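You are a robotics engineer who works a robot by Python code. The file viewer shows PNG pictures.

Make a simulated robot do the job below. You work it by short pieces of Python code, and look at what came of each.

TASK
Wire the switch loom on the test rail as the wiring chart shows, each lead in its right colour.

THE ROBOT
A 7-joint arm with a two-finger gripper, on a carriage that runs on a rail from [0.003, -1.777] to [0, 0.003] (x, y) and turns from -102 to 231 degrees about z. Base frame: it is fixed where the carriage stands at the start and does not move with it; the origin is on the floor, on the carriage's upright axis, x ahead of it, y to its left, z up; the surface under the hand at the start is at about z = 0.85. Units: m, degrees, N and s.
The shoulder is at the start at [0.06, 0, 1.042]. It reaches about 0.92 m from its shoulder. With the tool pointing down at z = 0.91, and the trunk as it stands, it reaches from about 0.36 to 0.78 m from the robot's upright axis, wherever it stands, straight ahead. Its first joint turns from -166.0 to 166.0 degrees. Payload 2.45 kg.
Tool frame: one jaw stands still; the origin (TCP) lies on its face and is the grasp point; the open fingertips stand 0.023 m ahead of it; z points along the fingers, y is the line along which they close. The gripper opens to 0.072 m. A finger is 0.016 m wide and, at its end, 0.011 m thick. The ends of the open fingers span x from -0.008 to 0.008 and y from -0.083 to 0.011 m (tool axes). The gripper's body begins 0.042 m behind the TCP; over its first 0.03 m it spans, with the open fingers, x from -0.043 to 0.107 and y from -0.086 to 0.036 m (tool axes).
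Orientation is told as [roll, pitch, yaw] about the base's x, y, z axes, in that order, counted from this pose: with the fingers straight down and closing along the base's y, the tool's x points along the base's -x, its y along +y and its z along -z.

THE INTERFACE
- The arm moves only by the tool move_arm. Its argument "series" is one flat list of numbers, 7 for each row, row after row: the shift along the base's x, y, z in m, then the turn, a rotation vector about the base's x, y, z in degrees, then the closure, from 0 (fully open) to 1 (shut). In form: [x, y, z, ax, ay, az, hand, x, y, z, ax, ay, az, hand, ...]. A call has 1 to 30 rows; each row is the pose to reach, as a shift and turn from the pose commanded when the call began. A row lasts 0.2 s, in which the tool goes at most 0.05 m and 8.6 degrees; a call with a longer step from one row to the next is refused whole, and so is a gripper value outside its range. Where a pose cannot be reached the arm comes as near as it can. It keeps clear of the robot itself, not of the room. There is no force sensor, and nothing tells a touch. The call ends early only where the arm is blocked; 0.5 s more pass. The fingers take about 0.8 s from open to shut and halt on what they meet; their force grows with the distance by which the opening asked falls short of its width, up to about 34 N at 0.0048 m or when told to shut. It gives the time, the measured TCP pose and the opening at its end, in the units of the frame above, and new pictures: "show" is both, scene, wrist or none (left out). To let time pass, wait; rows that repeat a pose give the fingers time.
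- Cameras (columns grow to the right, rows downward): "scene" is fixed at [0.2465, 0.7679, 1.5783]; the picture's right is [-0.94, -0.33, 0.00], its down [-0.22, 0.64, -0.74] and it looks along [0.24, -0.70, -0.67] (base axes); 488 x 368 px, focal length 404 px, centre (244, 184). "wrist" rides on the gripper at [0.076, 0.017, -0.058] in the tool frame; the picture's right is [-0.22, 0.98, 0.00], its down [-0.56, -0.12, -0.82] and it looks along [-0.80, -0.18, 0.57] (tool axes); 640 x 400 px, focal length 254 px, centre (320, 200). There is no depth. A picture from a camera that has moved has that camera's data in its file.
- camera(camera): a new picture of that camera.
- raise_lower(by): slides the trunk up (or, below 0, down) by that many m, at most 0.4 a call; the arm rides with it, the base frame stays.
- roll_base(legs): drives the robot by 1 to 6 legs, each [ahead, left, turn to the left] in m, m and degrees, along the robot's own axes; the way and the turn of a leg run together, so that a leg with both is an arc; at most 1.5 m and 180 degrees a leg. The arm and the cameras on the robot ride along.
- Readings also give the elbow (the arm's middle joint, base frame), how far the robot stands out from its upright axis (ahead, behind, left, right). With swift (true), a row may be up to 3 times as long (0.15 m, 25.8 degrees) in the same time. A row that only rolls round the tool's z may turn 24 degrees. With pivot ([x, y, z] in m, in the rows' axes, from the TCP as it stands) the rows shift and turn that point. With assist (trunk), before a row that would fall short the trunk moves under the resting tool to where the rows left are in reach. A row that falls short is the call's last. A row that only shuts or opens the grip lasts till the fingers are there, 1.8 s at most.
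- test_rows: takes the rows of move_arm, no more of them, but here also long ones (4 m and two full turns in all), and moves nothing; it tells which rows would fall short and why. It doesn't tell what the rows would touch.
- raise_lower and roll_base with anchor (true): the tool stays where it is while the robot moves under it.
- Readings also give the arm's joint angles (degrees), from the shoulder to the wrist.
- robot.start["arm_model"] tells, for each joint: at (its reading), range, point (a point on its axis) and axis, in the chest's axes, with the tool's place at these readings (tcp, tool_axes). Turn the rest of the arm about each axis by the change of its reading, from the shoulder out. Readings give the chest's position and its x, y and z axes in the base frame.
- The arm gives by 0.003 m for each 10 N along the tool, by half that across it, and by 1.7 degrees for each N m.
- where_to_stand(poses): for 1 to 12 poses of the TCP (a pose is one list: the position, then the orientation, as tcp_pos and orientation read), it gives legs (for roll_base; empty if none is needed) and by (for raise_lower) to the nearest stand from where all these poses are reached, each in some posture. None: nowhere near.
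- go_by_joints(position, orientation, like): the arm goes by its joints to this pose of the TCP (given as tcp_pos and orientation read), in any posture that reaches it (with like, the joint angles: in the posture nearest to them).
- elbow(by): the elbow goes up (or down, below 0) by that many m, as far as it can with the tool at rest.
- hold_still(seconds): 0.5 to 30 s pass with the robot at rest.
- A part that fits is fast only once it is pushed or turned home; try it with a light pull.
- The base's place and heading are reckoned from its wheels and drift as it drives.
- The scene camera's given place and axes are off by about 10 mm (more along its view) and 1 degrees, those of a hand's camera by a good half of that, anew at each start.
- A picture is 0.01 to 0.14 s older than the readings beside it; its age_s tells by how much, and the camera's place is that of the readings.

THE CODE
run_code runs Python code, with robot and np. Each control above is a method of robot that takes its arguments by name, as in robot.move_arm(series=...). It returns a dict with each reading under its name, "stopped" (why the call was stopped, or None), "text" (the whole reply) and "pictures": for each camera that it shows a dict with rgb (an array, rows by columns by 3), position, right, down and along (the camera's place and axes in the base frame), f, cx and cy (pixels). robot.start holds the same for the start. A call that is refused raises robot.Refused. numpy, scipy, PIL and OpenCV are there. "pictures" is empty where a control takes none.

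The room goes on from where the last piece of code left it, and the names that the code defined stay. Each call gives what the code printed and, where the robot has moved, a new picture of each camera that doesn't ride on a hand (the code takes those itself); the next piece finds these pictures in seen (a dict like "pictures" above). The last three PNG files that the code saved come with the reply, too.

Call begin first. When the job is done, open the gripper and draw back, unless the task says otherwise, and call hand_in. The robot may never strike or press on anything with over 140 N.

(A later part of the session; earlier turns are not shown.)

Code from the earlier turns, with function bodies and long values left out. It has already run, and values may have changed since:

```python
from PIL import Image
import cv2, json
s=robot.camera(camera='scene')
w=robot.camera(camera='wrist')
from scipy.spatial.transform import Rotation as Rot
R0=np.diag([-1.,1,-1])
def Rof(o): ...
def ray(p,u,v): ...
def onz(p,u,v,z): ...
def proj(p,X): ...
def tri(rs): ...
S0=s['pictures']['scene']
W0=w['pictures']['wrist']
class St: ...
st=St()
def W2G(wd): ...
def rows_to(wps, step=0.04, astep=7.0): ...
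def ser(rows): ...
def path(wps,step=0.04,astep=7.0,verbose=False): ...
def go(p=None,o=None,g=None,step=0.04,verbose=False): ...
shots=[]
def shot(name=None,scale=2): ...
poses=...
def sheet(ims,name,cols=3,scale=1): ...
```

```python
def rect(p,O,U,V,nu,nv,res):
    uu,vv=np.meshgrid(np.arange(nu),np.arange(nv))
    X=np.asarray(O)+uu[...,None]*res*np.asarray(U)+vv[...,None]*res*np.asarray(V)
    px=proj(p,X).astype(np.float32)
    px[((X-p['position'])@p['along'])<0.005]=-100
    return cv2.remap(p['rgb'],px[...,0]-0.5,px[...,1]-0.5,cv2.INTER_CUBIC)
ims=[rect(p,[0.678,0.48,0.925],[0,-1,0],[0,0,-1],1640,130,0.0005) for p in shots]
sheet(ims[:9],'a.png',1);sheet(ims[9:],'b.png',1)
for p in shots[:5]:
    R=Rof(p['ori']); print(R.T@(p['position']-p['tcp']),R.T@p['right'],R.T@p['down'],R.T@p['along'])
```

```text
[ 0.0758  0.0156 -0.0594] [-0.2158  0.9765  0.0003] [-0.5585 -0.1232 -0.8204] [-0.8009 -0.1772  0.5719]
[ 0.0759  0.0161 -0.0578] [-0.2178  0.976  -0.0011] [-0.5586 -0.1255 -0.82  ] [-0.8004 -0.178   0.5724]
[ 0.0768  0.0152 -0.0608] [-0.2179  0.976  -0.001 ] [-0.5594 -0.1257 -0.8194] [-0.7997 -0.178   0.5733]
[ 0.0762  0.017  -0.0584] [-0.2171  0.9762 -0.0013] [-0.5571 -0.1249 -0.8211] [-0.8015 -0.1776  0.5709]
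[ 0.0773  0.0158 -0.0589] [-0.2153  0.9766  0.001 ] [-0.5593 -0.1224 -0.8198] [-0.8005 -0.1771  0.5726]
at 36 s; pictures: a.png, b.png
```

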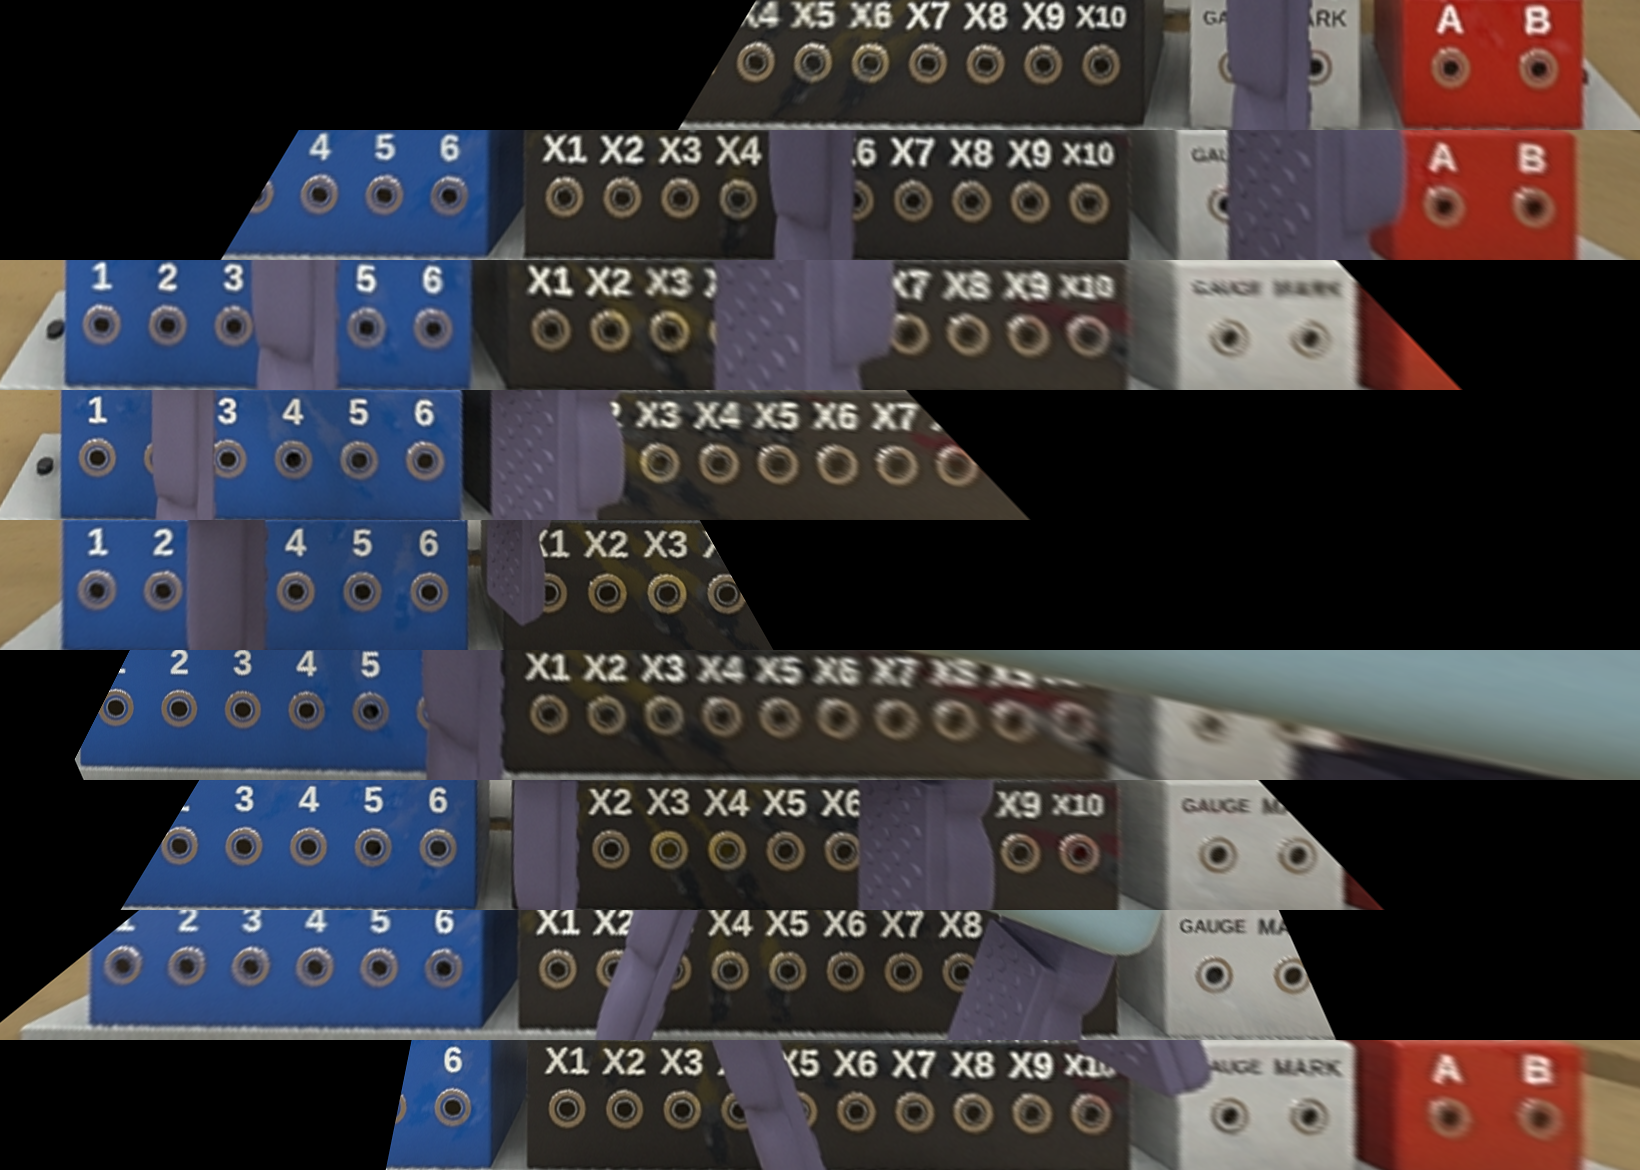

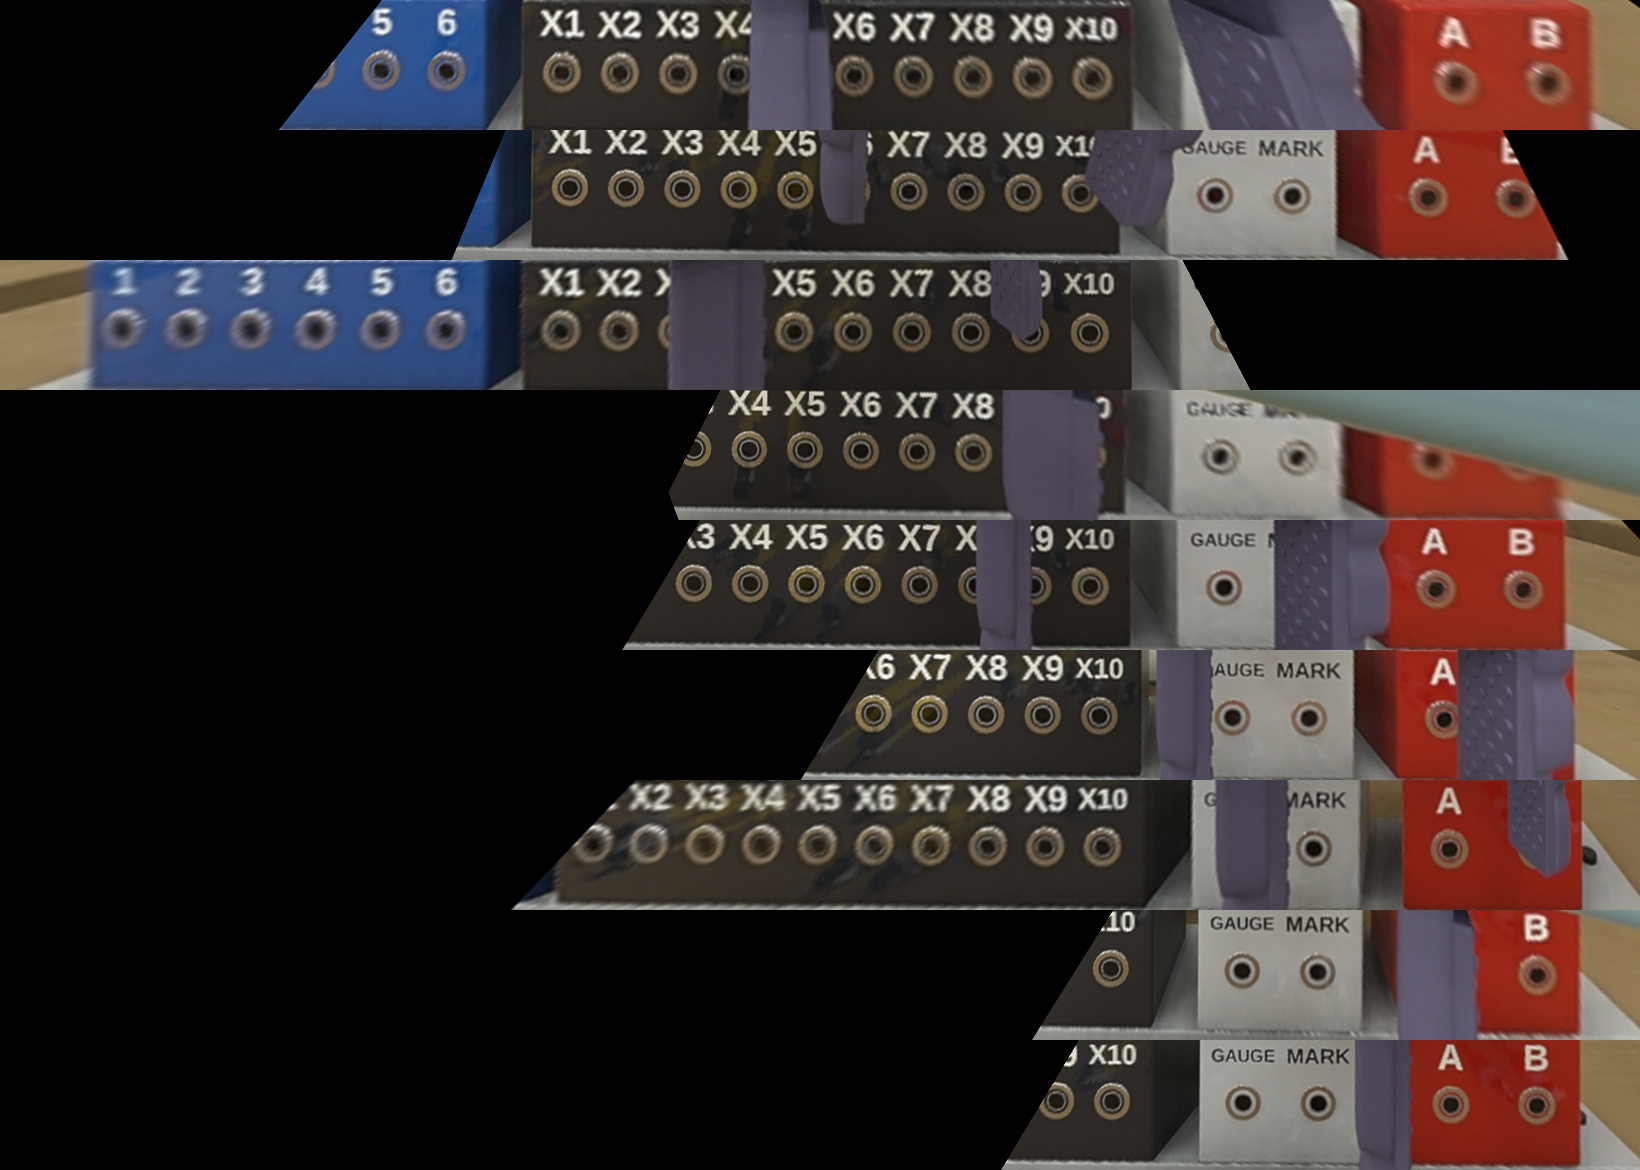

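```python
names=['L1','L2','L3','L4','L5','L6']+['X%d'%i for i in range(1,11)]+['GAUGE','MARK','A','B']
man={0:dict(X4=(756,62),X5=(813,62),X6=(871,63),X7=(928,63),X8=(986,64),X9=(1043,64),X10=(1101,65),A=(1450,68),B=(1539,69)),
1:dict(L4=(319,194),L5=(384,195),L6=(450,196),X1=(565,197),X2=(622,198),X3=(680,198),X4=(738,199),X7=(913,201),X8=(971,201),X9=(1030,202),X10=(1089,203),A=(1444,207),B=(1533,208)),
2:dict(L1=(102,325),L2=(168,325),L3=(234,326),L5=(367,328),L6=(433,329),X1=(551,330),X2=(610,330),X3=(669,331),X8=(968,335),X9=(1028,335),X10=(1088,337),GAUGE=(1229,338),MARK=(1310,339)),
3:dict(L1=(97,458),L4=(293,460),L5=(359,460),L6=(425,461),X3=(660,463),X4=(719,464),X5=(778,464),X6=(837,465)),
4:dict(L1=(97,591),L2=(163,591),L4=(296,592),L5=(362,592),L6=(429,592),X2=(607,593),X3=(666,593)),
5:dict(L2=(179,709),L3=(243,709),L4=(306,710),L5=(370,711),X1=(549,714),X2=(606,715),X3=(664,716),X4=(721,717)),
6:dict(L3=(244,846),L4=(308,847),L5=(373,847),L6=(438,848),X2=(611,849),X3=(669,850),X4=(727,850),X5=(786,851),X9=(1020,853),X10=(1079,853),GAUGE=(1218,855),MARK=(1297,855)),
7:dict(L1=(123,966),L2=(187,966),L3=(251,967),L4=(315,968),L5=(379,968),L6=(443,969),X1=(558,970),X4=(730,971),X5=(788,971),X6=(845,972),X7=(903,972),GAUGE=(1214,975)),
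8:dict(L6=(453,1108),X1=(567,1109),X2=(624,1109),X3=(682,1110),X6=(856,1112),X7=(915,1112),X8=(973,1113),X9=(1032,1113),X10=(1091,1114),GAUGE=(1229,1115),MARK=(1309,1116)),
9:dict(L5=(381,71),L6=(446,71),X1=(562,73),X2=(620,74),X3=(678,74),X6=(854,76),X7=(913,76),X8=(973,77),X9=(1032,78),X10=(1092,78),A=(1455,82),B=(1547,83)),
10:dict(X1=(570,188),X2=(626,188),X3=(682,189),X4=(739,189),X5=(795,190),X7=(909,191),X8=(966,192),X9=(1023,192),GAUGE=(1215,195),MARK=(1292,196),A=(1428,198)),
11:dict(L5=(380,330),L6=(446,330),X1=(561,330),X2=(619,331),X5=(794,332),X6=(853,332),X7=(912,332),X8=(971,332),X10=(1090,333)),
12:dict(X4=(749,450),X5=(805,451),X6=(861,451),X7=(917,452),X8=(973,453),GAUGE=(1220,456),MARK=(1297,457)),
13:dict(X3=(694,583),X4=(750,583),X5=(806,584),X6=(863,584),X7=(919,585),X10=(1090,586),GAUGE=(1224,588),A=(1436,589),B=(1523,590)),
14:dict(X7=(929,714),X8=(986,715),X9=(1042,715),X10=(1099,716),GAUGE=(1233,717),MARK=(1309,718)),
15:dict(X3=(705,845),X4=(761,845),X5=(818,845),X6=(874,846),X7=(931,846),X8=(988,846),X9=(1045,847),X10=(1102,847),MARK=(1314,848),A=(1449,849)),
16:dict(X10=(1111,969),GAUGE=(1242,971),MARK=(1317,972),B=(1537,975)),
17:dict(X10=(1112,1101),GAUGE=(1243,1103),MARK=(1318,1103),A=(1451,1104),B=(1537,1105))}
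from scipy.optimize import least_squares,minimize
from scipy.ndimage import map_coordinates,gaussian_filter
def ringfit(im,c,rs=np.arange(3,22,1.0)):
    f=gaussian_filter(im.astype(float),(0.8,0.8,0)); th=np.linspace(0,2*np.pi,48,endpoint=False)
    def cost(c):
        x=c[0]+rs[:,None]*np.cos(th);y=c[1]+rs[:,None]*np.sin(th)
        v=np.stack([map_coordinates(f[...,k],[y,x],order=1) for k in range(3)],-1)
        return np.abs(v-np.median(v,1,keepdims=True)).mean()
    r=minimize(cost,np.array(c,float),method='Nelder-Mead',options=dict(initial_simplex=np.array(c)+np.array([[0,0],[1.,0],[0,1.]]),xatol=0.03,fatol=0.01))
    return r.x,r.fun
obs=[]
for i,d in man.items():
    for n,(u,v) in d.items():
        c,f=ringfit(ims[i],(u,v%130))
        X=np.array([0.678,0.48-c[0]*0.0005,0.925-c[1]*0.0005])
        obs.append((i,names.index(n),proj(shots[i],X)))
def camR(p): return np.stack([p['right'],p['down'],p['along']],1)
Rc0=Rot.from_matrix([Rof(p['ori']).T@camR(p) for p in shots]).mean().as_matrix()
tc0=np.mean([Rof(p['ori']).T@(p['position']-p['tcp']) for p in shots],0)
print(tc0,Rc0)
def toolpose(p,mode):
    if mode=='cam':
        R=Rot.from_matrix(camR(p)).as_matrix()@Rc0.T; return p['position']-R@tc0,R
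    if mode=='tcp': return p['tcp'],Rof(p['ori'])
    if mode=='cmd': return p['cmd']
X0=np.array([[0.678,0.48-u*0.0005,0.89] for u in [100,165,230,295,360,430]+list(np.linspace(560,1090,10))+[1225,1305,1445,1535]])
I=np.array([o[0] for o in obs]);J=np.array([o[1] for o in obs]);UV=np.array([o[2] for o in obs])
for mode in ['cam','tcp','cmd']:
    TP=[toolpose(p,mode) for p in shots]; T=np.array([t[0] for t in TP]);RR=np.array([t[1] for t in TP])
    def res(x):
        Rc=Rc0@Rot.from_rotvec(x[3:6]).as_matrix();tc=tc0+x[:3];X=x[8:].reshape(-1,3)
        Xt=np.einsum('nji,nj->ni',RR[I],X[J]-T[I]);Xc=(Xt-tc)@Rc
        q=Xc[:,:2]/Xc[:,2:]; q=q*(1+x[7]*(q**2).sum(1,keepdims=True))
        return (np.array([320,200])+(254.1+x[6])*q-UV).ravel()
    r=least_squares(res,np.r_[np.zeros(8),X0.ravel()],x_scale='jac')
    print(mode,np.sqrt((r.fun**2).mean()),r.x[:3]*1000,np.degrees(r.x[3:6]),r.x[6:8]);print(r.x[8:].reshape(-1,3).T)
```

```text
[ 0.0756  0.0156 -0.0586] [[-0.2177 -0.5594 -0.7998]
 [ 0.976  -0.1247 -0.1784]
 [ 0.     -0.8195  0.5731]]
cam 0.5395261453892546 [ 8.1321 -5.9596 -8.0264] [-0.5963  0.4718 -0.4391] [ 0.1544 -0.0001]
[[ 0.6792  0.6778  0.6774  0.6785  0.6786  0.6789  0.6779  0.6783  0.6788  0.679   0.6793  0.6792  0.679   0.679   0.679   0.679   0.6793  0.6796
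   0.6799  0.6803]
 [ 0.4288  0.3928  0.3592  0.326   0.292   0.2582  0.1977  0.1681  0.1381  0.1081  0.0781  0.048   0.018  -0.0121 -0.042  -0.0721 -0.142  -0.182
  -0.2521 -0.2973]
 [ 0.8955  0.8966  0.8966  0.8958  0.8958  0.8953  0.8964  0.8961  0.8959  0.8958  0.8958  0.8957  0.896   0.896   0.8959  0.8965  0.8963  0.8961
   0.8961  0.8961]]
tcp 0.5642862692676702 [ 6.5234 -4.9147 -6.1827] [-0.525   0.4862 -0.3872] [-1.0926 -0.0008]
[[ 0.6775  0.6779  0.6785  0.6788  0.6787  0.6789  0.6796  0.6798  0.6792  0.6791  0.6792  0.6795  0.6801  0.6801  0.68    0.6795  0.6798  0.68
   0.6797  0.679 ]
 [ 0.4283  0.395   0.3612  0.3273  0.2935  0.2595  0.1998  0.1698  0.1398  0.1094  0.0795  0.0496  0.0194 -0.0107 -0.0408 -0.0704 -0.1404 -0.1805
  -0.2508 -0.2949]
 [ 0.8958  0.8954  0.8949  0.8948  0.8951  0.8951  0.8947  0.8946  0.8947  0.8947  0.8948  0.8946  0.8942  0.8942  0.8942  0.8951  0.8948  0.8946
   0.8944  0.8957]]
cmd 0.7842730760050507 [ 5.7457 -5.6138 -7.3799] [-0.6308  0.479  -0.3289] [-2.1163 -0.002 ]
[[ 0.6773  0.6774  0.6782  0.678   0.679   0.6788  0.6795  0.6795  0.6791  0.6788  0.679   0.6789  0.6798  0.68    0.6805  0.6803  0.6803  0.6804
   0.6793  0.6796]
 [ 0.4276  0.3939  0.3603  0.326   0.2922  0.2583  0.1987  0.1684  0.1385  0.1082  0.0783  0.0482  0.0183 -0.0117 -0.0416 -0.0721 -0.1424 -0.1823
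  -0.2522 -0.2977]
 [ 0.8984  0.898   0.8978  0.8979  0.8971  0.897   0.8966  0.8972  0.8977  0.8976  0.8975  0.8972  0.8967  0.8966  0.8969  0.8967  0.8967  0.897
   0.8973  0.8972]]
at 36 s; pictures: none, as the robot has not moved
```

```python
yoff=np.r_[0.06+0.034*np.arange(5,-1,-1),-0.03*np.arange(10),-0.34,-0.38,-0.45,-0.495]
def socks(a): # x,y,z of X1, yaw
    return np.array(a[:3])+yoff[:,None]*np.array([-np.sin(a[3]),np.cos(a[3]),0])
N=len(shots)
TPc=[toolpose(p,'cam') for p in shots];TPt=[toolpose(p,'tcp') for p in shots]
def res(x,full=False):
    Rc=Rc0@Rot.from_rotvec(x[3:6]).as_matrix();tc=tc0+x[:3];X=socks(x[6:10])
    D=x[10:].reshape(N,6)
    T=np.array([t[0] for t in TPt])+D[:,:3];RR=Rot.from_rotvec(D[:,3:]).as_matrix()@np.array([t[1] for t in TPt])
    Xt=np.einsum('nji,nj->ni',RR[I],X[J]-T[I]);Xc=(Xt-tc)@Rc
    e=(np.array([320,200])+254.1*Xc[:,:2]/Xc[:,2:]-UV)
    ec=T-np.array([t[0] for t in TPc]);erc=Rot.from_matrix(RR@np.array([t[1].T for t in TPc])).as_rotvec()
    em=T-np.array([p['cmd'][0] for p in shots]);erm=Rot.from_matrix(RR@np.array([p['cmd'][1].T for p in shots])).as_rotvec()
    if full: return e,D,ec,erc,em,erm
    return np.r_[e.ravel()/0.12,D[:,:3].ravel()/0.0005,D[:,3:].ravel()/0.0015,ec.ravel()/0.0005,erc.ravel()/0.0015]
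r=least_squares(res,np.r_[np.zeros(6),0.679,0.198,0.896,0,np.zeros(6*N)],x_scale='jac')
e,D,ec,erc,em,erm=res(r.x,True)
cov=np.linalg.inv(r.jac.T@r.jac)
print(r.x[:10]*1000,np.sqrt(np.diag(cov))[:10]*1000)
print(e.std(),D.std(0)*1000,ec.std(0)*1000,erc.std(0)*1000,em.std(0)*1000,erm.std(0)*1000,em.mean(0)*1000)
Rc=Rc0@Rot.from_rotvec(r.x[3:6]).as_matrix();tc=tc0+r.x[:3];SK=dict(zip(names,socks(r.x[6:10])))
print(tc,SK)
def mkcam(p,T,R):
    q=dict(p);C=R@Rc;q.update(position=T+R@tc,right=C[:,0],down=C[:,1],along=C[:,2],T=T,R=R);return q
def cal(p):
    a=toolpose(p,'cam');b=toolpose(p,'tcp')
    return mkcam(p,(a[0]+b[0])/2,Rot.from_matrix([a[1],b[1]]).mean().as_matrix())
CS=[mkcam(p,TPt[i][0]+D[i,:3],Rot.from_rotvec(D[i,3:]).as_matrix()@TPt[i][1]) for i,p in enumerate(shots)]
go([0.5,-0.25,1.05],[0,20,0])
sv=[]
for y in [-0.25,-0.05,0.15,0.35]:
    go([0.44,y,1.05],[0,25,0]); st.last=robot.hold_still(seconds=0.5); sv.append(cal(shot()))
sheet([p['rgb'][::-1,::-1] for p in sv],'a.png',2,1.5)
```

```text
[  7.3367  -5.8266  -7.6881  -8.6218   7.6212  -7.1337 679.1865 198.0891 895.4347   1.4204] [0.2766 0.2716 0.5575 0.8112 0.4741 0.4098 0.2739 0.2655 0.5499 0.4737]
0.043147460564225304 [0.6113 0.5246 0.5751 0.8441 0.7602 0.8702] [0.4722 0.4743 0.6422] [0.6237 0.9064 0.8293] [0.8145 0.6776 0.499 ] [2.1278 1.8049 2.3375] [ 0.3417  0.4124 -0.2128]
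[ 0.0829  0.0098 -0.0663] {'L1': array([0.6789, 0.4281, 0.8954]), 'L2': array([0.6789, 0.3941, 0.8954]), 'L3': array([0.679 , 0.3601, 0.8954]), 'L4': array([0.679 , 0.3261, 0.8954]), 'L5': array([0.6791, 0.2921, 0.8954]), 'L6': array([0.6791, 0.2581, 0.8954]), 'X1': array([0.6792, 0.1981, 0.8954]), 'X2': array([0.6792, 0.1681, 0.8954]), 'X3': array([0.6793, 0.1381, 0.8954]), 'X4': array([0.6793, 0.1081, 0.8954]), 'X5': array([0.6794, 0.0781, 0.8954]), 'X6': array([0.6794, 0.0481, 0.8954]), 'X7': array([0.6794, 0.0181, 0.8954]), 'X8': array([ 0.6795, -0.0119,  0.8954]), 'X9': array([ 0.6795, -0.0419,  0.8954]), 'X10': array([ 0.6796, -0.0719,  0.8954]), 'GAUGE': array([ 0.6797, -0.1419,  0.8954]), 'MARK': array([ 0.6797, -0.1819,  0.8954]), 'A': array([ 0.6798, -0.2519,  0.8954]), 'B': array([ 0.6799, -0.2969,  0.8954])}
at 44 s; pictures: scene, a.png
```

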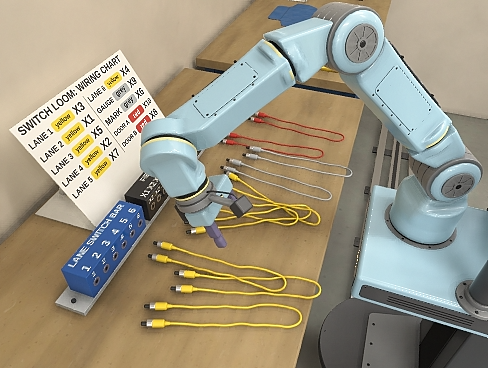

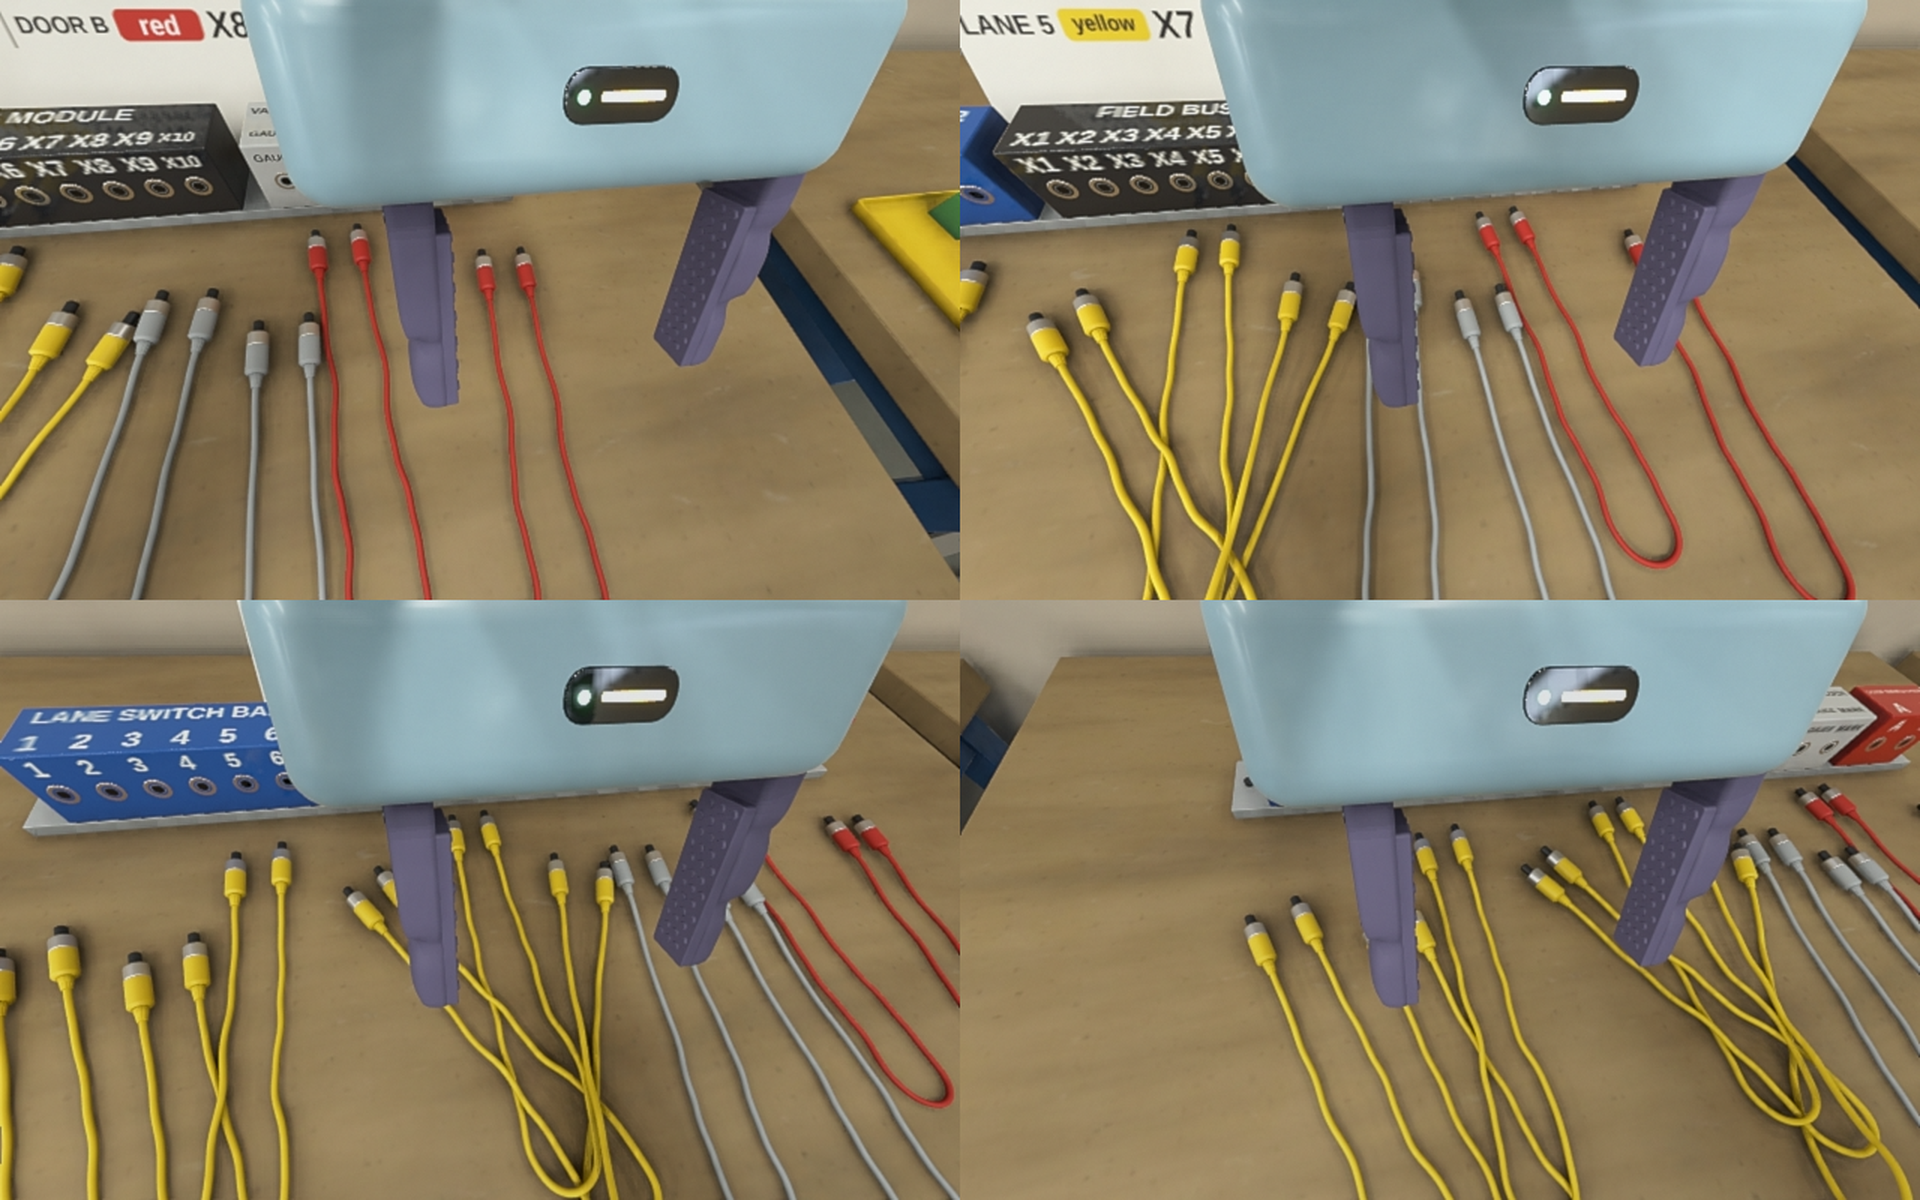

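```python
from PIL import ImageDraw
def top(p,x1,y1,nx,ny,res=0.0005,z=0.858,grid=0.02):
    im=rect(p,[x1,y1,z],[0,-1,0],[-1,0,0],int(round(ny/res)),int(round(nx/res)),res).copy()
    if grid:
        for x in np.arange(np.ceil((x1-nx)/grid-1e-6),np.floor(x1/grid+1e-6)+1)*grid:
            v=int(round((x1-x)/res)); cv2.line(im,(0,v),(8,v),(255,255,255),1); cv2.putText(im,'%d'%round(x*1000),(10,v+4),0,0.38,(255,255,255),1,cv2.LINE_AA)
            for y in np.arange(np.ceil((y1-ny)/grid-1e-6),np.floor(y1/grid+1e-6)+1)*grid:
                cv2.circle(im,(int(round((y1-y)/res)),v),1,(0,255,255),-1)
        for y in np.arange(np.ceil((y1-ny)/grid-1e-6),np.floor(y1/grid+1e-6)+1)*grid:
            u=int(round((y1-y)/res)); cv2.line(im,(u,0),(u,8),(255,255,255),1); cv2.putText(im,'%d'%round(y*1000),(u-12,20),0,0.38,(255,255,255),1,cv2.LINE_AA)
    return im
a=np.concatenate([top(sv[3],0.70,0.50,0.48,0.15),top(sv[2],0.70,0.35,0.48,0.2),top(sv[1],0.70,0.15,0.48,0.2),top(sv[0],0.70,-0.05,0.48,0.35)],1)
Image.fromarray(a).save('a.png')
def crop(p,X,h=40,s=8):
    u,v=proj(p,X); u0=int(round(u))-h;v0=int(round(v))-h
    im=np.array(Image.fromarray(p['rgb']).crop((u0,v0,u0+2*h,v0+2*h)).resize((2*h*s,2*h*s),Image.BICUBIC))
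    return im[::-1,::-1].copy()
sheet([crop(CS[i],[0.6,0.30,0.858],50,6) for i in [3,4,5,6]]+[crop(CS[i],[0.6,-0.16,0.858],50,6) for i in [14,17]],'b.png',3)
```

```text
at 44 s; pictures: a.png, b.png
```

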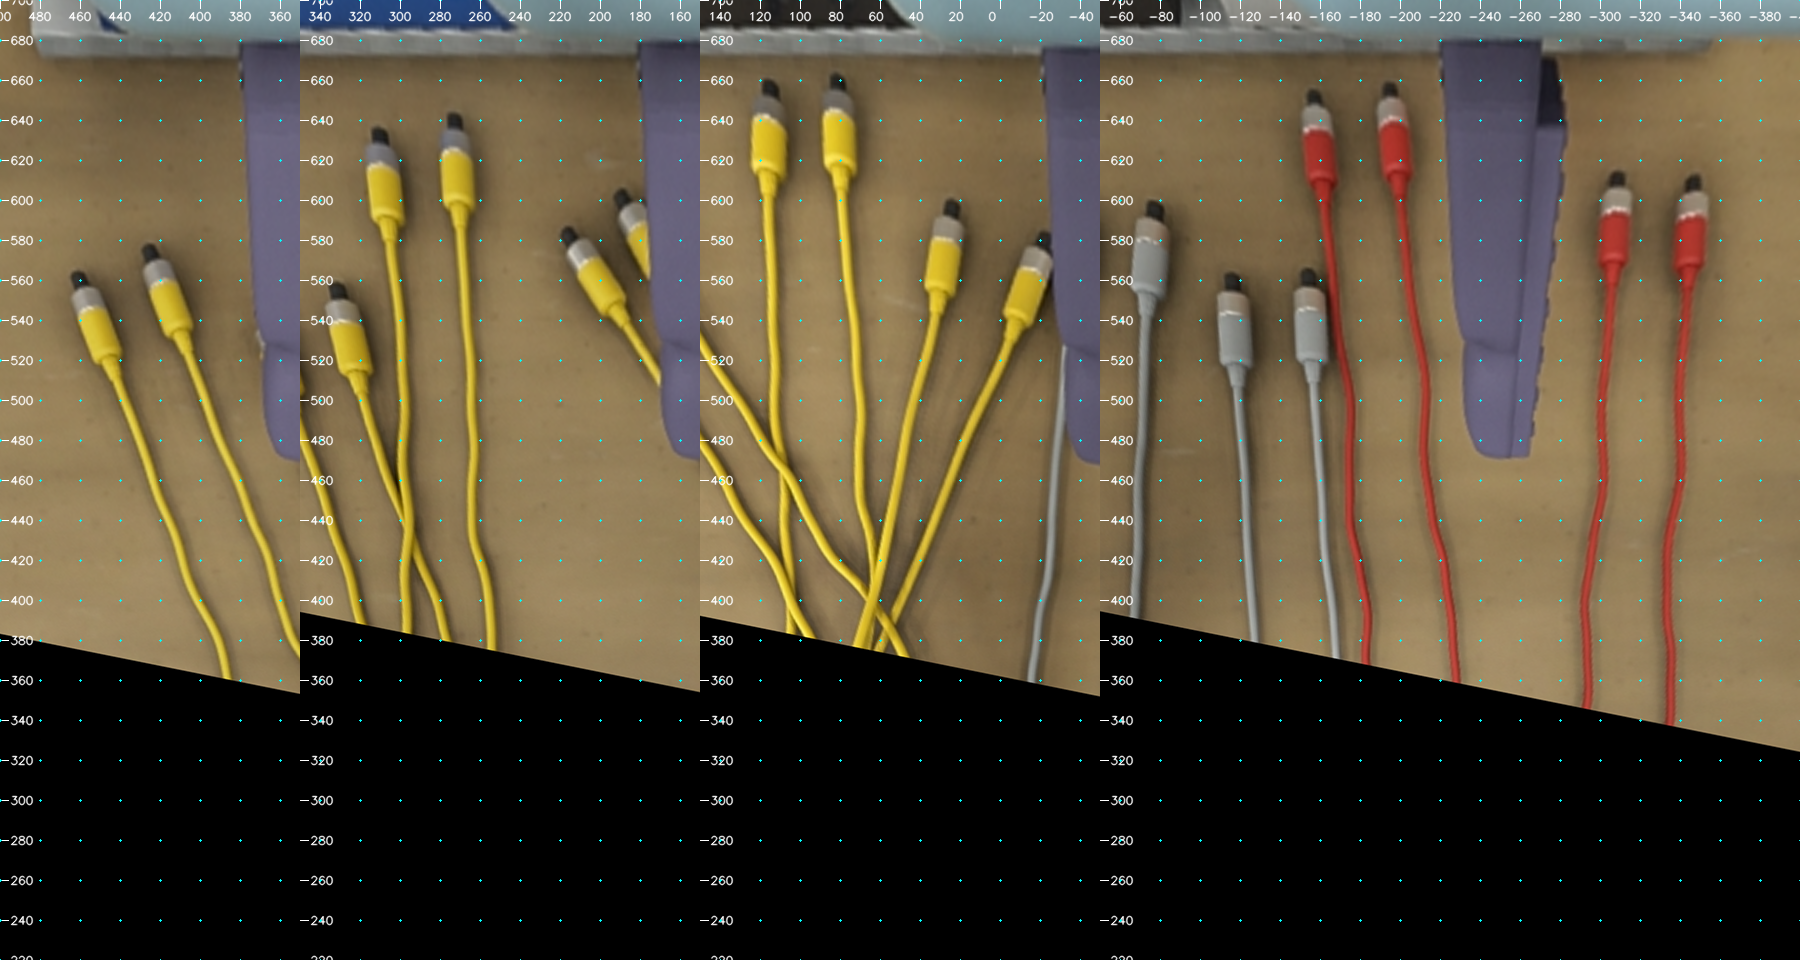

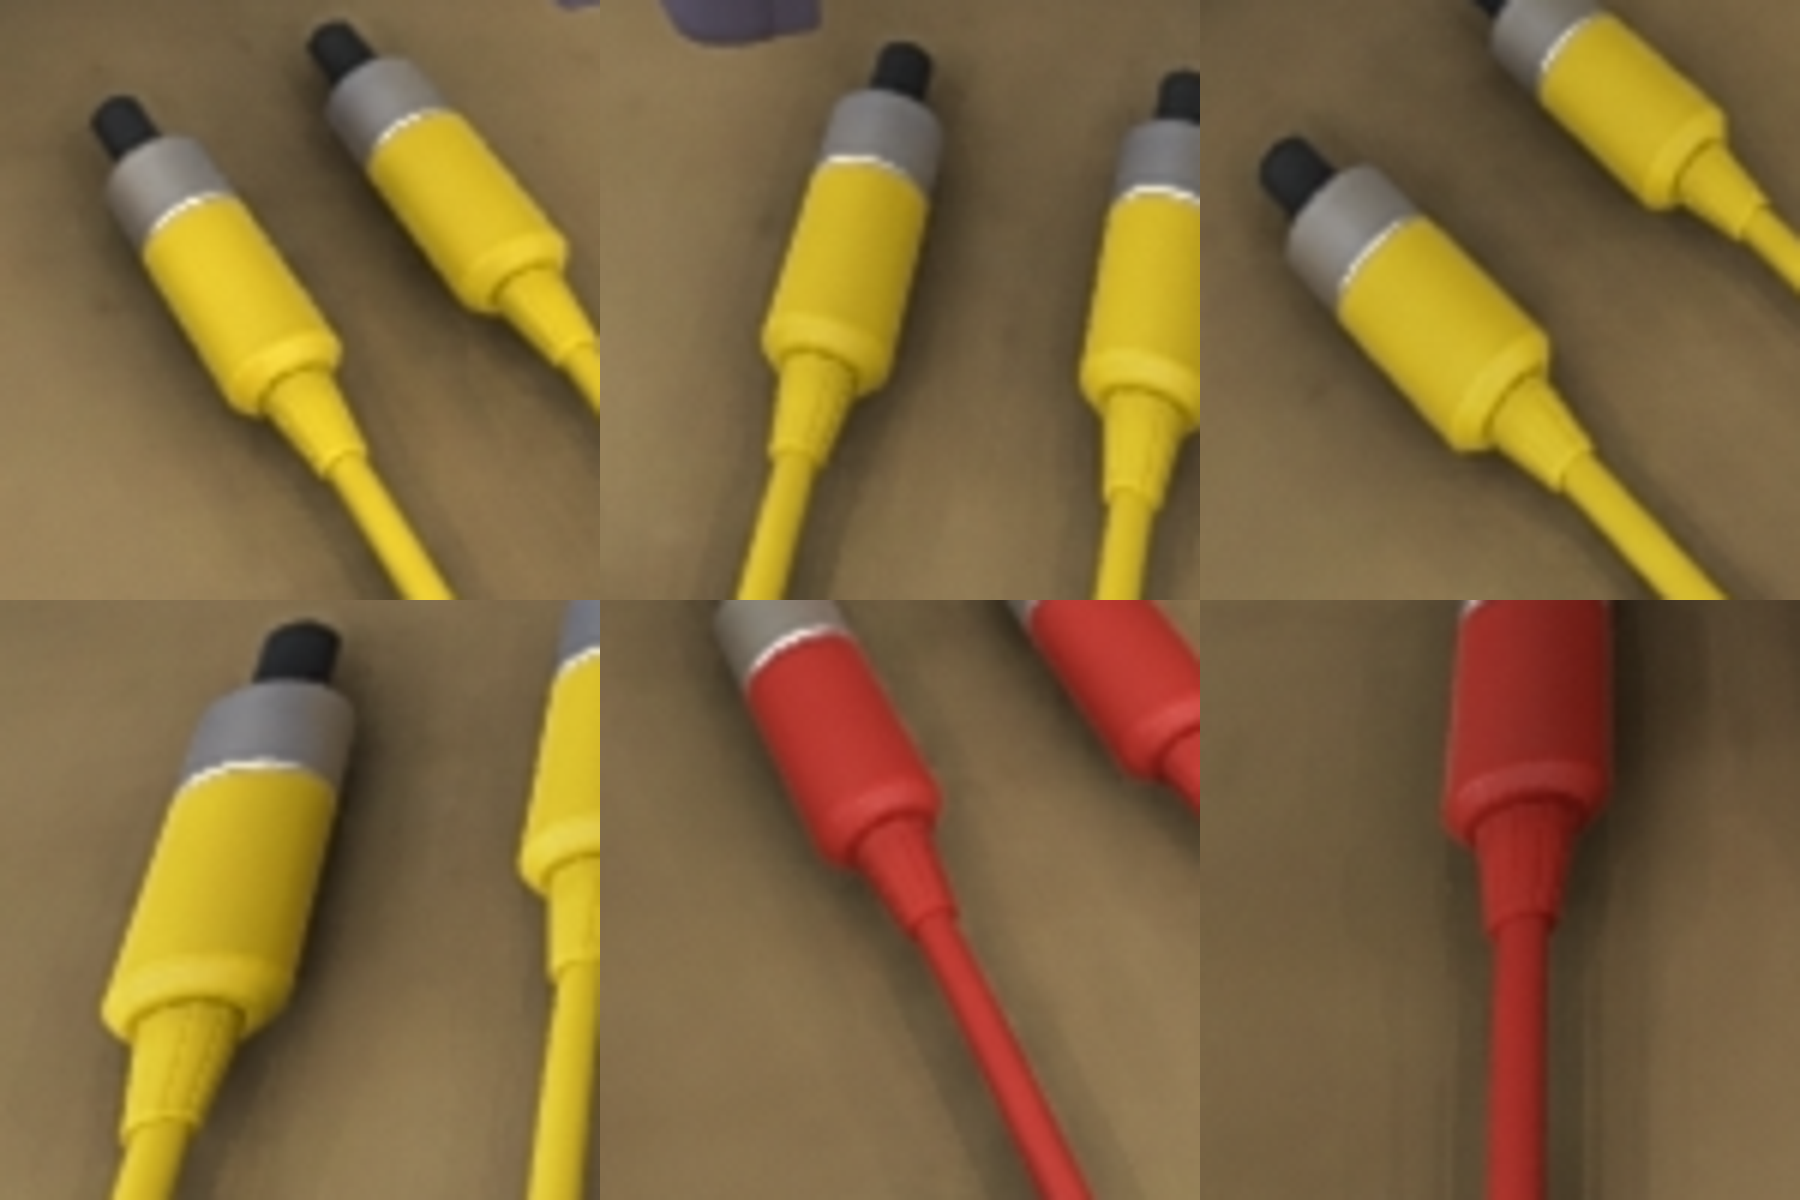

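```python
def dirv(yaw,pit): return np.array([np.cos(yaw)*np.cos(pit),np.sin(yaw)*np.cos(pit),np.sin(pit)])
# shape: rn (nose radius), Ln, rnut, Lnutend, rb, Lbodyend
SH=np.array([0.004,0.011,0.0076,0.022,0.0074,0.046])
def contour(cam,tip,a,sh,parts=None):
    rn,Ln,rk,Lk,rb,Lb=sh
    c=cam['position']-tip; cp=c-(c@a)*a; d=np.linalg.norm(cp); e1=cp/d; e2=np.cross(a,e1)
    P=[];Tn=[];L=[]
    def side(r,s0,s1,n,l):
        ph=np.arccos(r/d)
        for sg in(1,-1):
            for s in np.linspace(s0,s1,n):
                P.append(tip-a*s+r*(np.cos(ph)*e1+sg*np.sin(ph)*e2));Tn.append(a);L.append(l)
    def arc(r,s,ph,n,l):
        for t in np.linspace(-ph,ph,n):
            P.append(tip-a*s+r*(np.cos(t)*e1+np.sin(t)*e2));Tn.append(-np.sin(t)*e1+np.cos(t)*e2);L.append(l)
    side(rn,0.0015,0.0055,4,0); arc(rn-0.0005,0.0003,0.9,6,1)
    side(rk,Ln+0.002,Lk-0.002,4,2); arc(rk-0.0002,Ln+0.0002,1.1,9,3); arc(rb,Lk,1.0,7,4)
    side(rb,Lk+0.002,Lb-0.003,9,5)
    side(0.0033,Lb+0.005,Lb+0.009,3,6)
    P=np.array(P);Tn=np.array(Tn);L=np.array(L)
    uv=proj(cam,P);t=proj(cam,P+Tn*1e-4)-uv;t/=np.linalg.norm(t,axis=1,keepdims=True)
    return uv,np.stack([-t[:,1],t[:,0]],1),L
def prep(cam):
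    if 'F' not in cam: cam['F']=gaussian_filter(np.sqrt(cam['rgb'].astype(float))*16,(0.5,0.5,0))
    return cam['F']
def edges(cam,uv,n,rng,L):
    F=prep(cam); ts=np.arange(-rng-0.5,rng+0.51,0.25)
    Q=uv[:,None]+n[:,None]*ts[None,:,None]-0.5
    V=np.stack([map_coordinates(F[...,k],[Q[...,1],Q[...,0]],order=1,mode='nearest') for k in range(3)],-1)
    G=np.linalg.norm(V[:,4:]-V[:,:-4],axis=-1);ts=ts[2:-2]
    G2=G*np.exp(-0.5*(ts/(rng*1.2))**2)
    k=G2.argmax(1); w=np.clip(G-0.6*G[np.arange(len(k)),k][:,None],0,None)*(np.abs(ts[None]-ts[k][:,None])<1.01)
    t=(w*ts).sum(1)/(w.sum(1)+1e-9); g=G[np.arange(len(k)),k]
    ok=(uv[:,0]>3)&(uv[:,0]<637)&(uv[:,1]>3)&(uv[:,1]<397)
    return uv+n*t[:,None],np.clip((g-4)/15,0,1)*ok
def draw(cam,tip,a,sh=None,h=50,s=6,extra=None):
    sh=SH if sh is None else sh
    u,v=proj(cam,tip-a*0.025); u0=int(round(u))-h;v0=int(round(v))-h
    im=np.array(Image.fromarray(cam['rgb']).crop((u0,v0,u0+2*h,v0+2*h)).resize((2*h*s,2*h*s),Image.BICUBIC))
    for q in contour(cam,tip,a,sh)[0]: cv2.circle(im,(int((q[0]-u0)*s),int((q[1]-v0)*s)),2,(0,255,255),-1)
    if extra is not None:
        for q in proj(cam,extra): cv2.circle(im,(int((q[0]-u0)*s),int((q[1]-v0)*s)),2,(255,0,255),-1)
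    return im[::-1,::-1].copy()
def fit(cams,x0,sig,free_shape=False,rngs=(4,3,2,1.5,1.5),use=None):
    x0=np.array(x0,float);x=np.r_[x0,SH]
    sg=np.r_[sig,np.ones(6)*(0.002 if free_shape else 1e-7)];sg[-1]=1e-7;xp=x.copy()
    for rng in rngs:
        E=[]
        for c in cams:
            uv,n,L=contour(c,x[:3],dirv(*x[3:5]),x[5:]);e,w=edges(c,uv,n,rng,L);w=w*np.array([1,1,.6,1,.6,1,.3])[L]
            if use is not None: w=w*use(c,uv,L)
            E.append((e,n,w))
        def f(z):
            y=xp+z*sg
            o=[((contour(c,y[:3],dirv(*y[3:5]),y[5:])[0]-e)*n).sum(1)*w/0.4 for c,(e,n,w) in zip(cams,E)]
            o=np.concatenate(o); o=np.sign(o)*np.sqrt(2*np.log1p(o**2/2))
            return np.r_[o,z]
        r=least_squares(f,(x-xp)/sg,method='lm');x=xp+r.x*sg
    return x,np.sqrt((r.fun[:-11]**2).mean())
cams=[CS[i] for i in [3,4,5,6]]
x,e=fit(cams,[0.634,0.311,0.858,0.09,0],[0.005,0.005,0.005,0.1,0.05],True,(5,4,3,2,2,1.5,1.5));print(x*1000,e)
cams2=[CS[i] for i in [13,14,16,17]]
x2,e=fit(cams2,[0.656,-0.195,0.858,0.07,0],[0.005,0.005,0.005,0.1,0.05],True,(5,4,3,2,2,1.5,1.5));print(x2*1000,e)
sheet([draw(c,x[:3],dirv(*x[3:5]),x[5:],45,5) for c in cams]+[draw(c,x2[:3],dirv(*x2[3:5]),x2[5:],45,5) for c in cams2],'a.png',4)
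```

```text
[634.4947 310.6134 857.7373  97.1233  -4.8668   3.74    11.5119   7.2627  22.2343   7.5472  46.    ] 0.3173302613769069
[ 656.0513 -194.5716  857.8944   92.9112   -1.6297    3.656    11.5029    7.3127   23.2829    7.3436   46.    ] 0.40783861871084715
at 44 s; pictures: a.png
```

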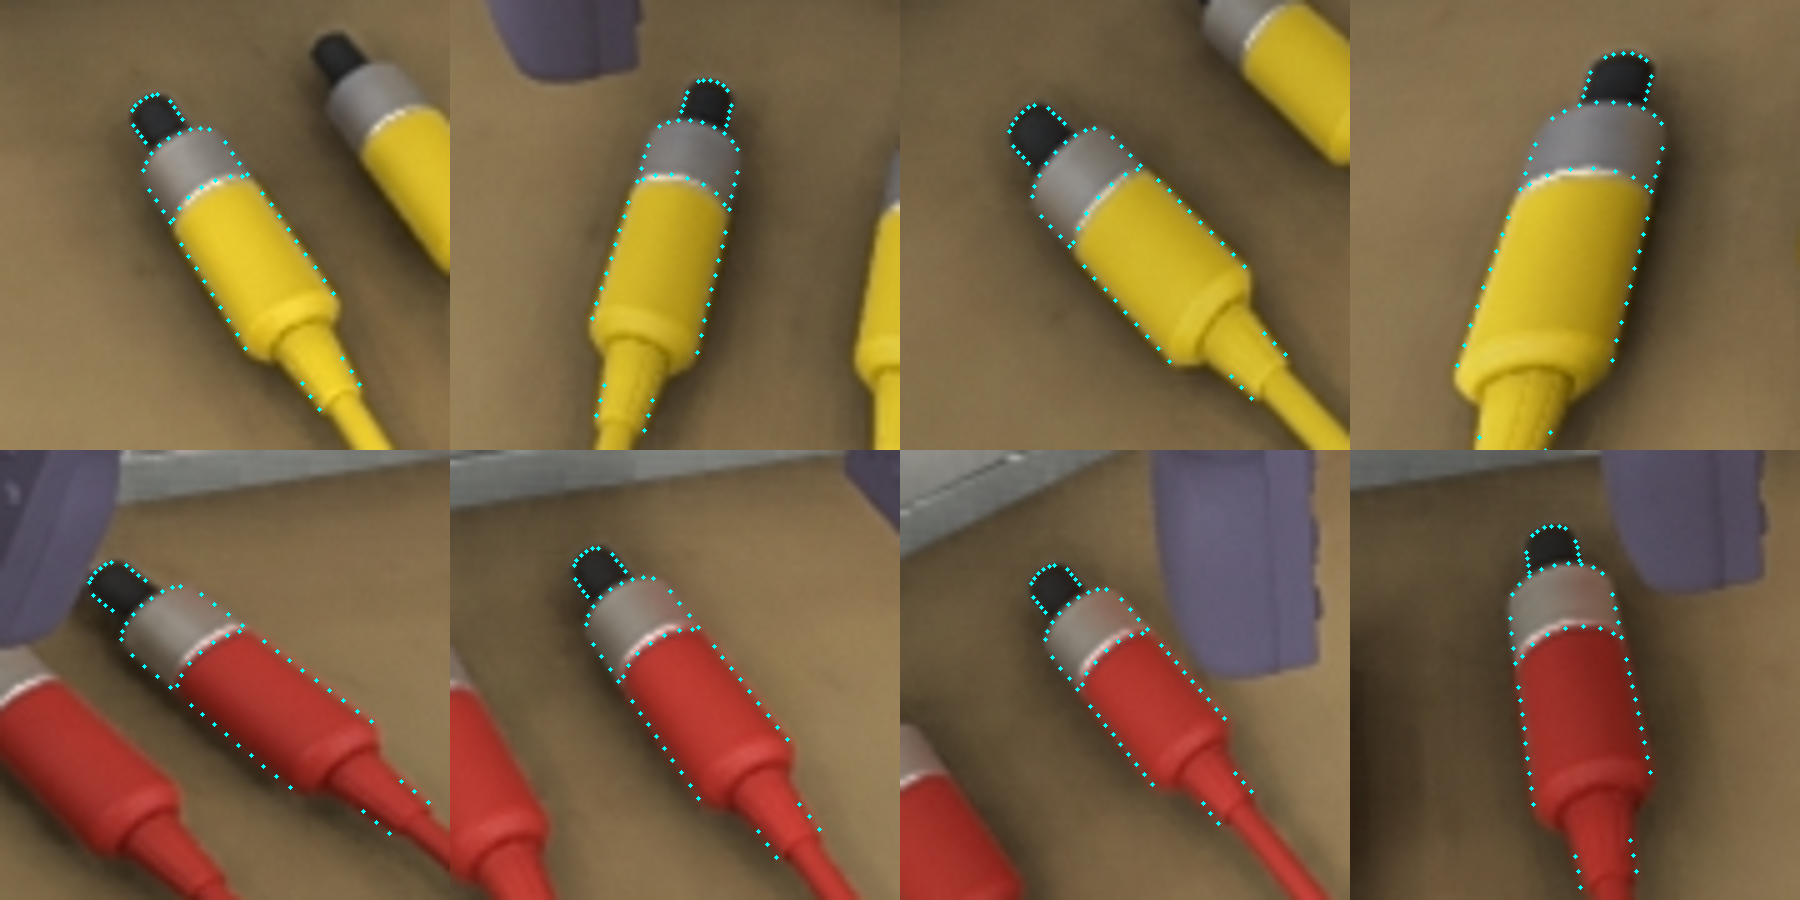

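```python
SH=np.array([0.00372,0.0115,0.0073,0.0227,0.0074,0.046]); ZP=0.8578
def look():
    return cal(shot())
def settle(t=0.5):
    st.last=robot.hold_still(seconds=t); return st.last
def gpose(tip,yaw,s=0.032,gap=0.0,zt=0.017,pit=0.0):
    # tool pose holding a plug with its tip at tip (yaw in rad)
    R=Rof([0,pit,np.degrees(yaw)]); a=dirv(yaw,0)
    c=np.asarray(tip)-a*s
    return c-R@np.array([0,-0.0075-gap,zt]),R
def gripmask(cam,uv,L):
    # 0 where the fingers hide the point (purple)
    im=cam['rgb'].astype(int); m=((im[...,2]>im[...,1]+8)&(im[...,0]>im[...,1])&(im[...,2]>im[...,0]+4)&(im[...,2]>45)).astype(np.uint8)
    m=cv2.morphologyEx(m,cv2.MORPH_OPEN,np.ones((7,7),np.uint8)); m=cv2.dilate(m,np.ones((5,5),np.uint8))
    return 1-m[np.clip(uv[:,1].astype(int),0,399),np.clip(uv[:,0].astype(int),0,639)]
def locate(tip,yawd,name='a.png',views=((-0.0,0.03,0.075),(0.0,-0.035,0.075)),zsig=0.001):
    tip=np.r_[tip[:2],ZP if len(tip)<3 else tip[2]]; yaw=np.radians(yawd); cams=[]
    for dx,dy,dz in views:
        T,R=gpose(tip,yaw)
        go(T+Rof([0,0,yawd])@R0@np.array([dx+0.015,dy+0.02,dz]),Rof([0,10,yawd]),0.0); settle(); cams.append(look())
    x,e=fit(cams,np.r_[tip,yaw,0],[0.005,0.005,zsig,0.15,0.02 if zsig<0.002 else 0.1],rngs=(7,5,4,3,2,1.5,1.5),use=gripmask)
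    print('plug',x[:3]*1000,np.degrees(x[3:5]),'err',e)
    sheet([draw(c,x[:3],dirv(*x[3:5]),h=70,s=4) for c in cams],name,2)
    return x[:5],cams
go([0.5,0.0,1.03],[0,0,0]); go([0.56,-0.28,1.0],[0,0,0])
pl,cams=locate([0.613,-0.309],-3)
sheet([c['rgb'][::-1,::-1] for c in cams],'b.png',2)
```

```text
plug [ 611.1886 -308.6501  859.4543] [-3.0877  0.3081] err 0.8571927109522817
at 51 s; pictures: scene, a.png, b.png
```

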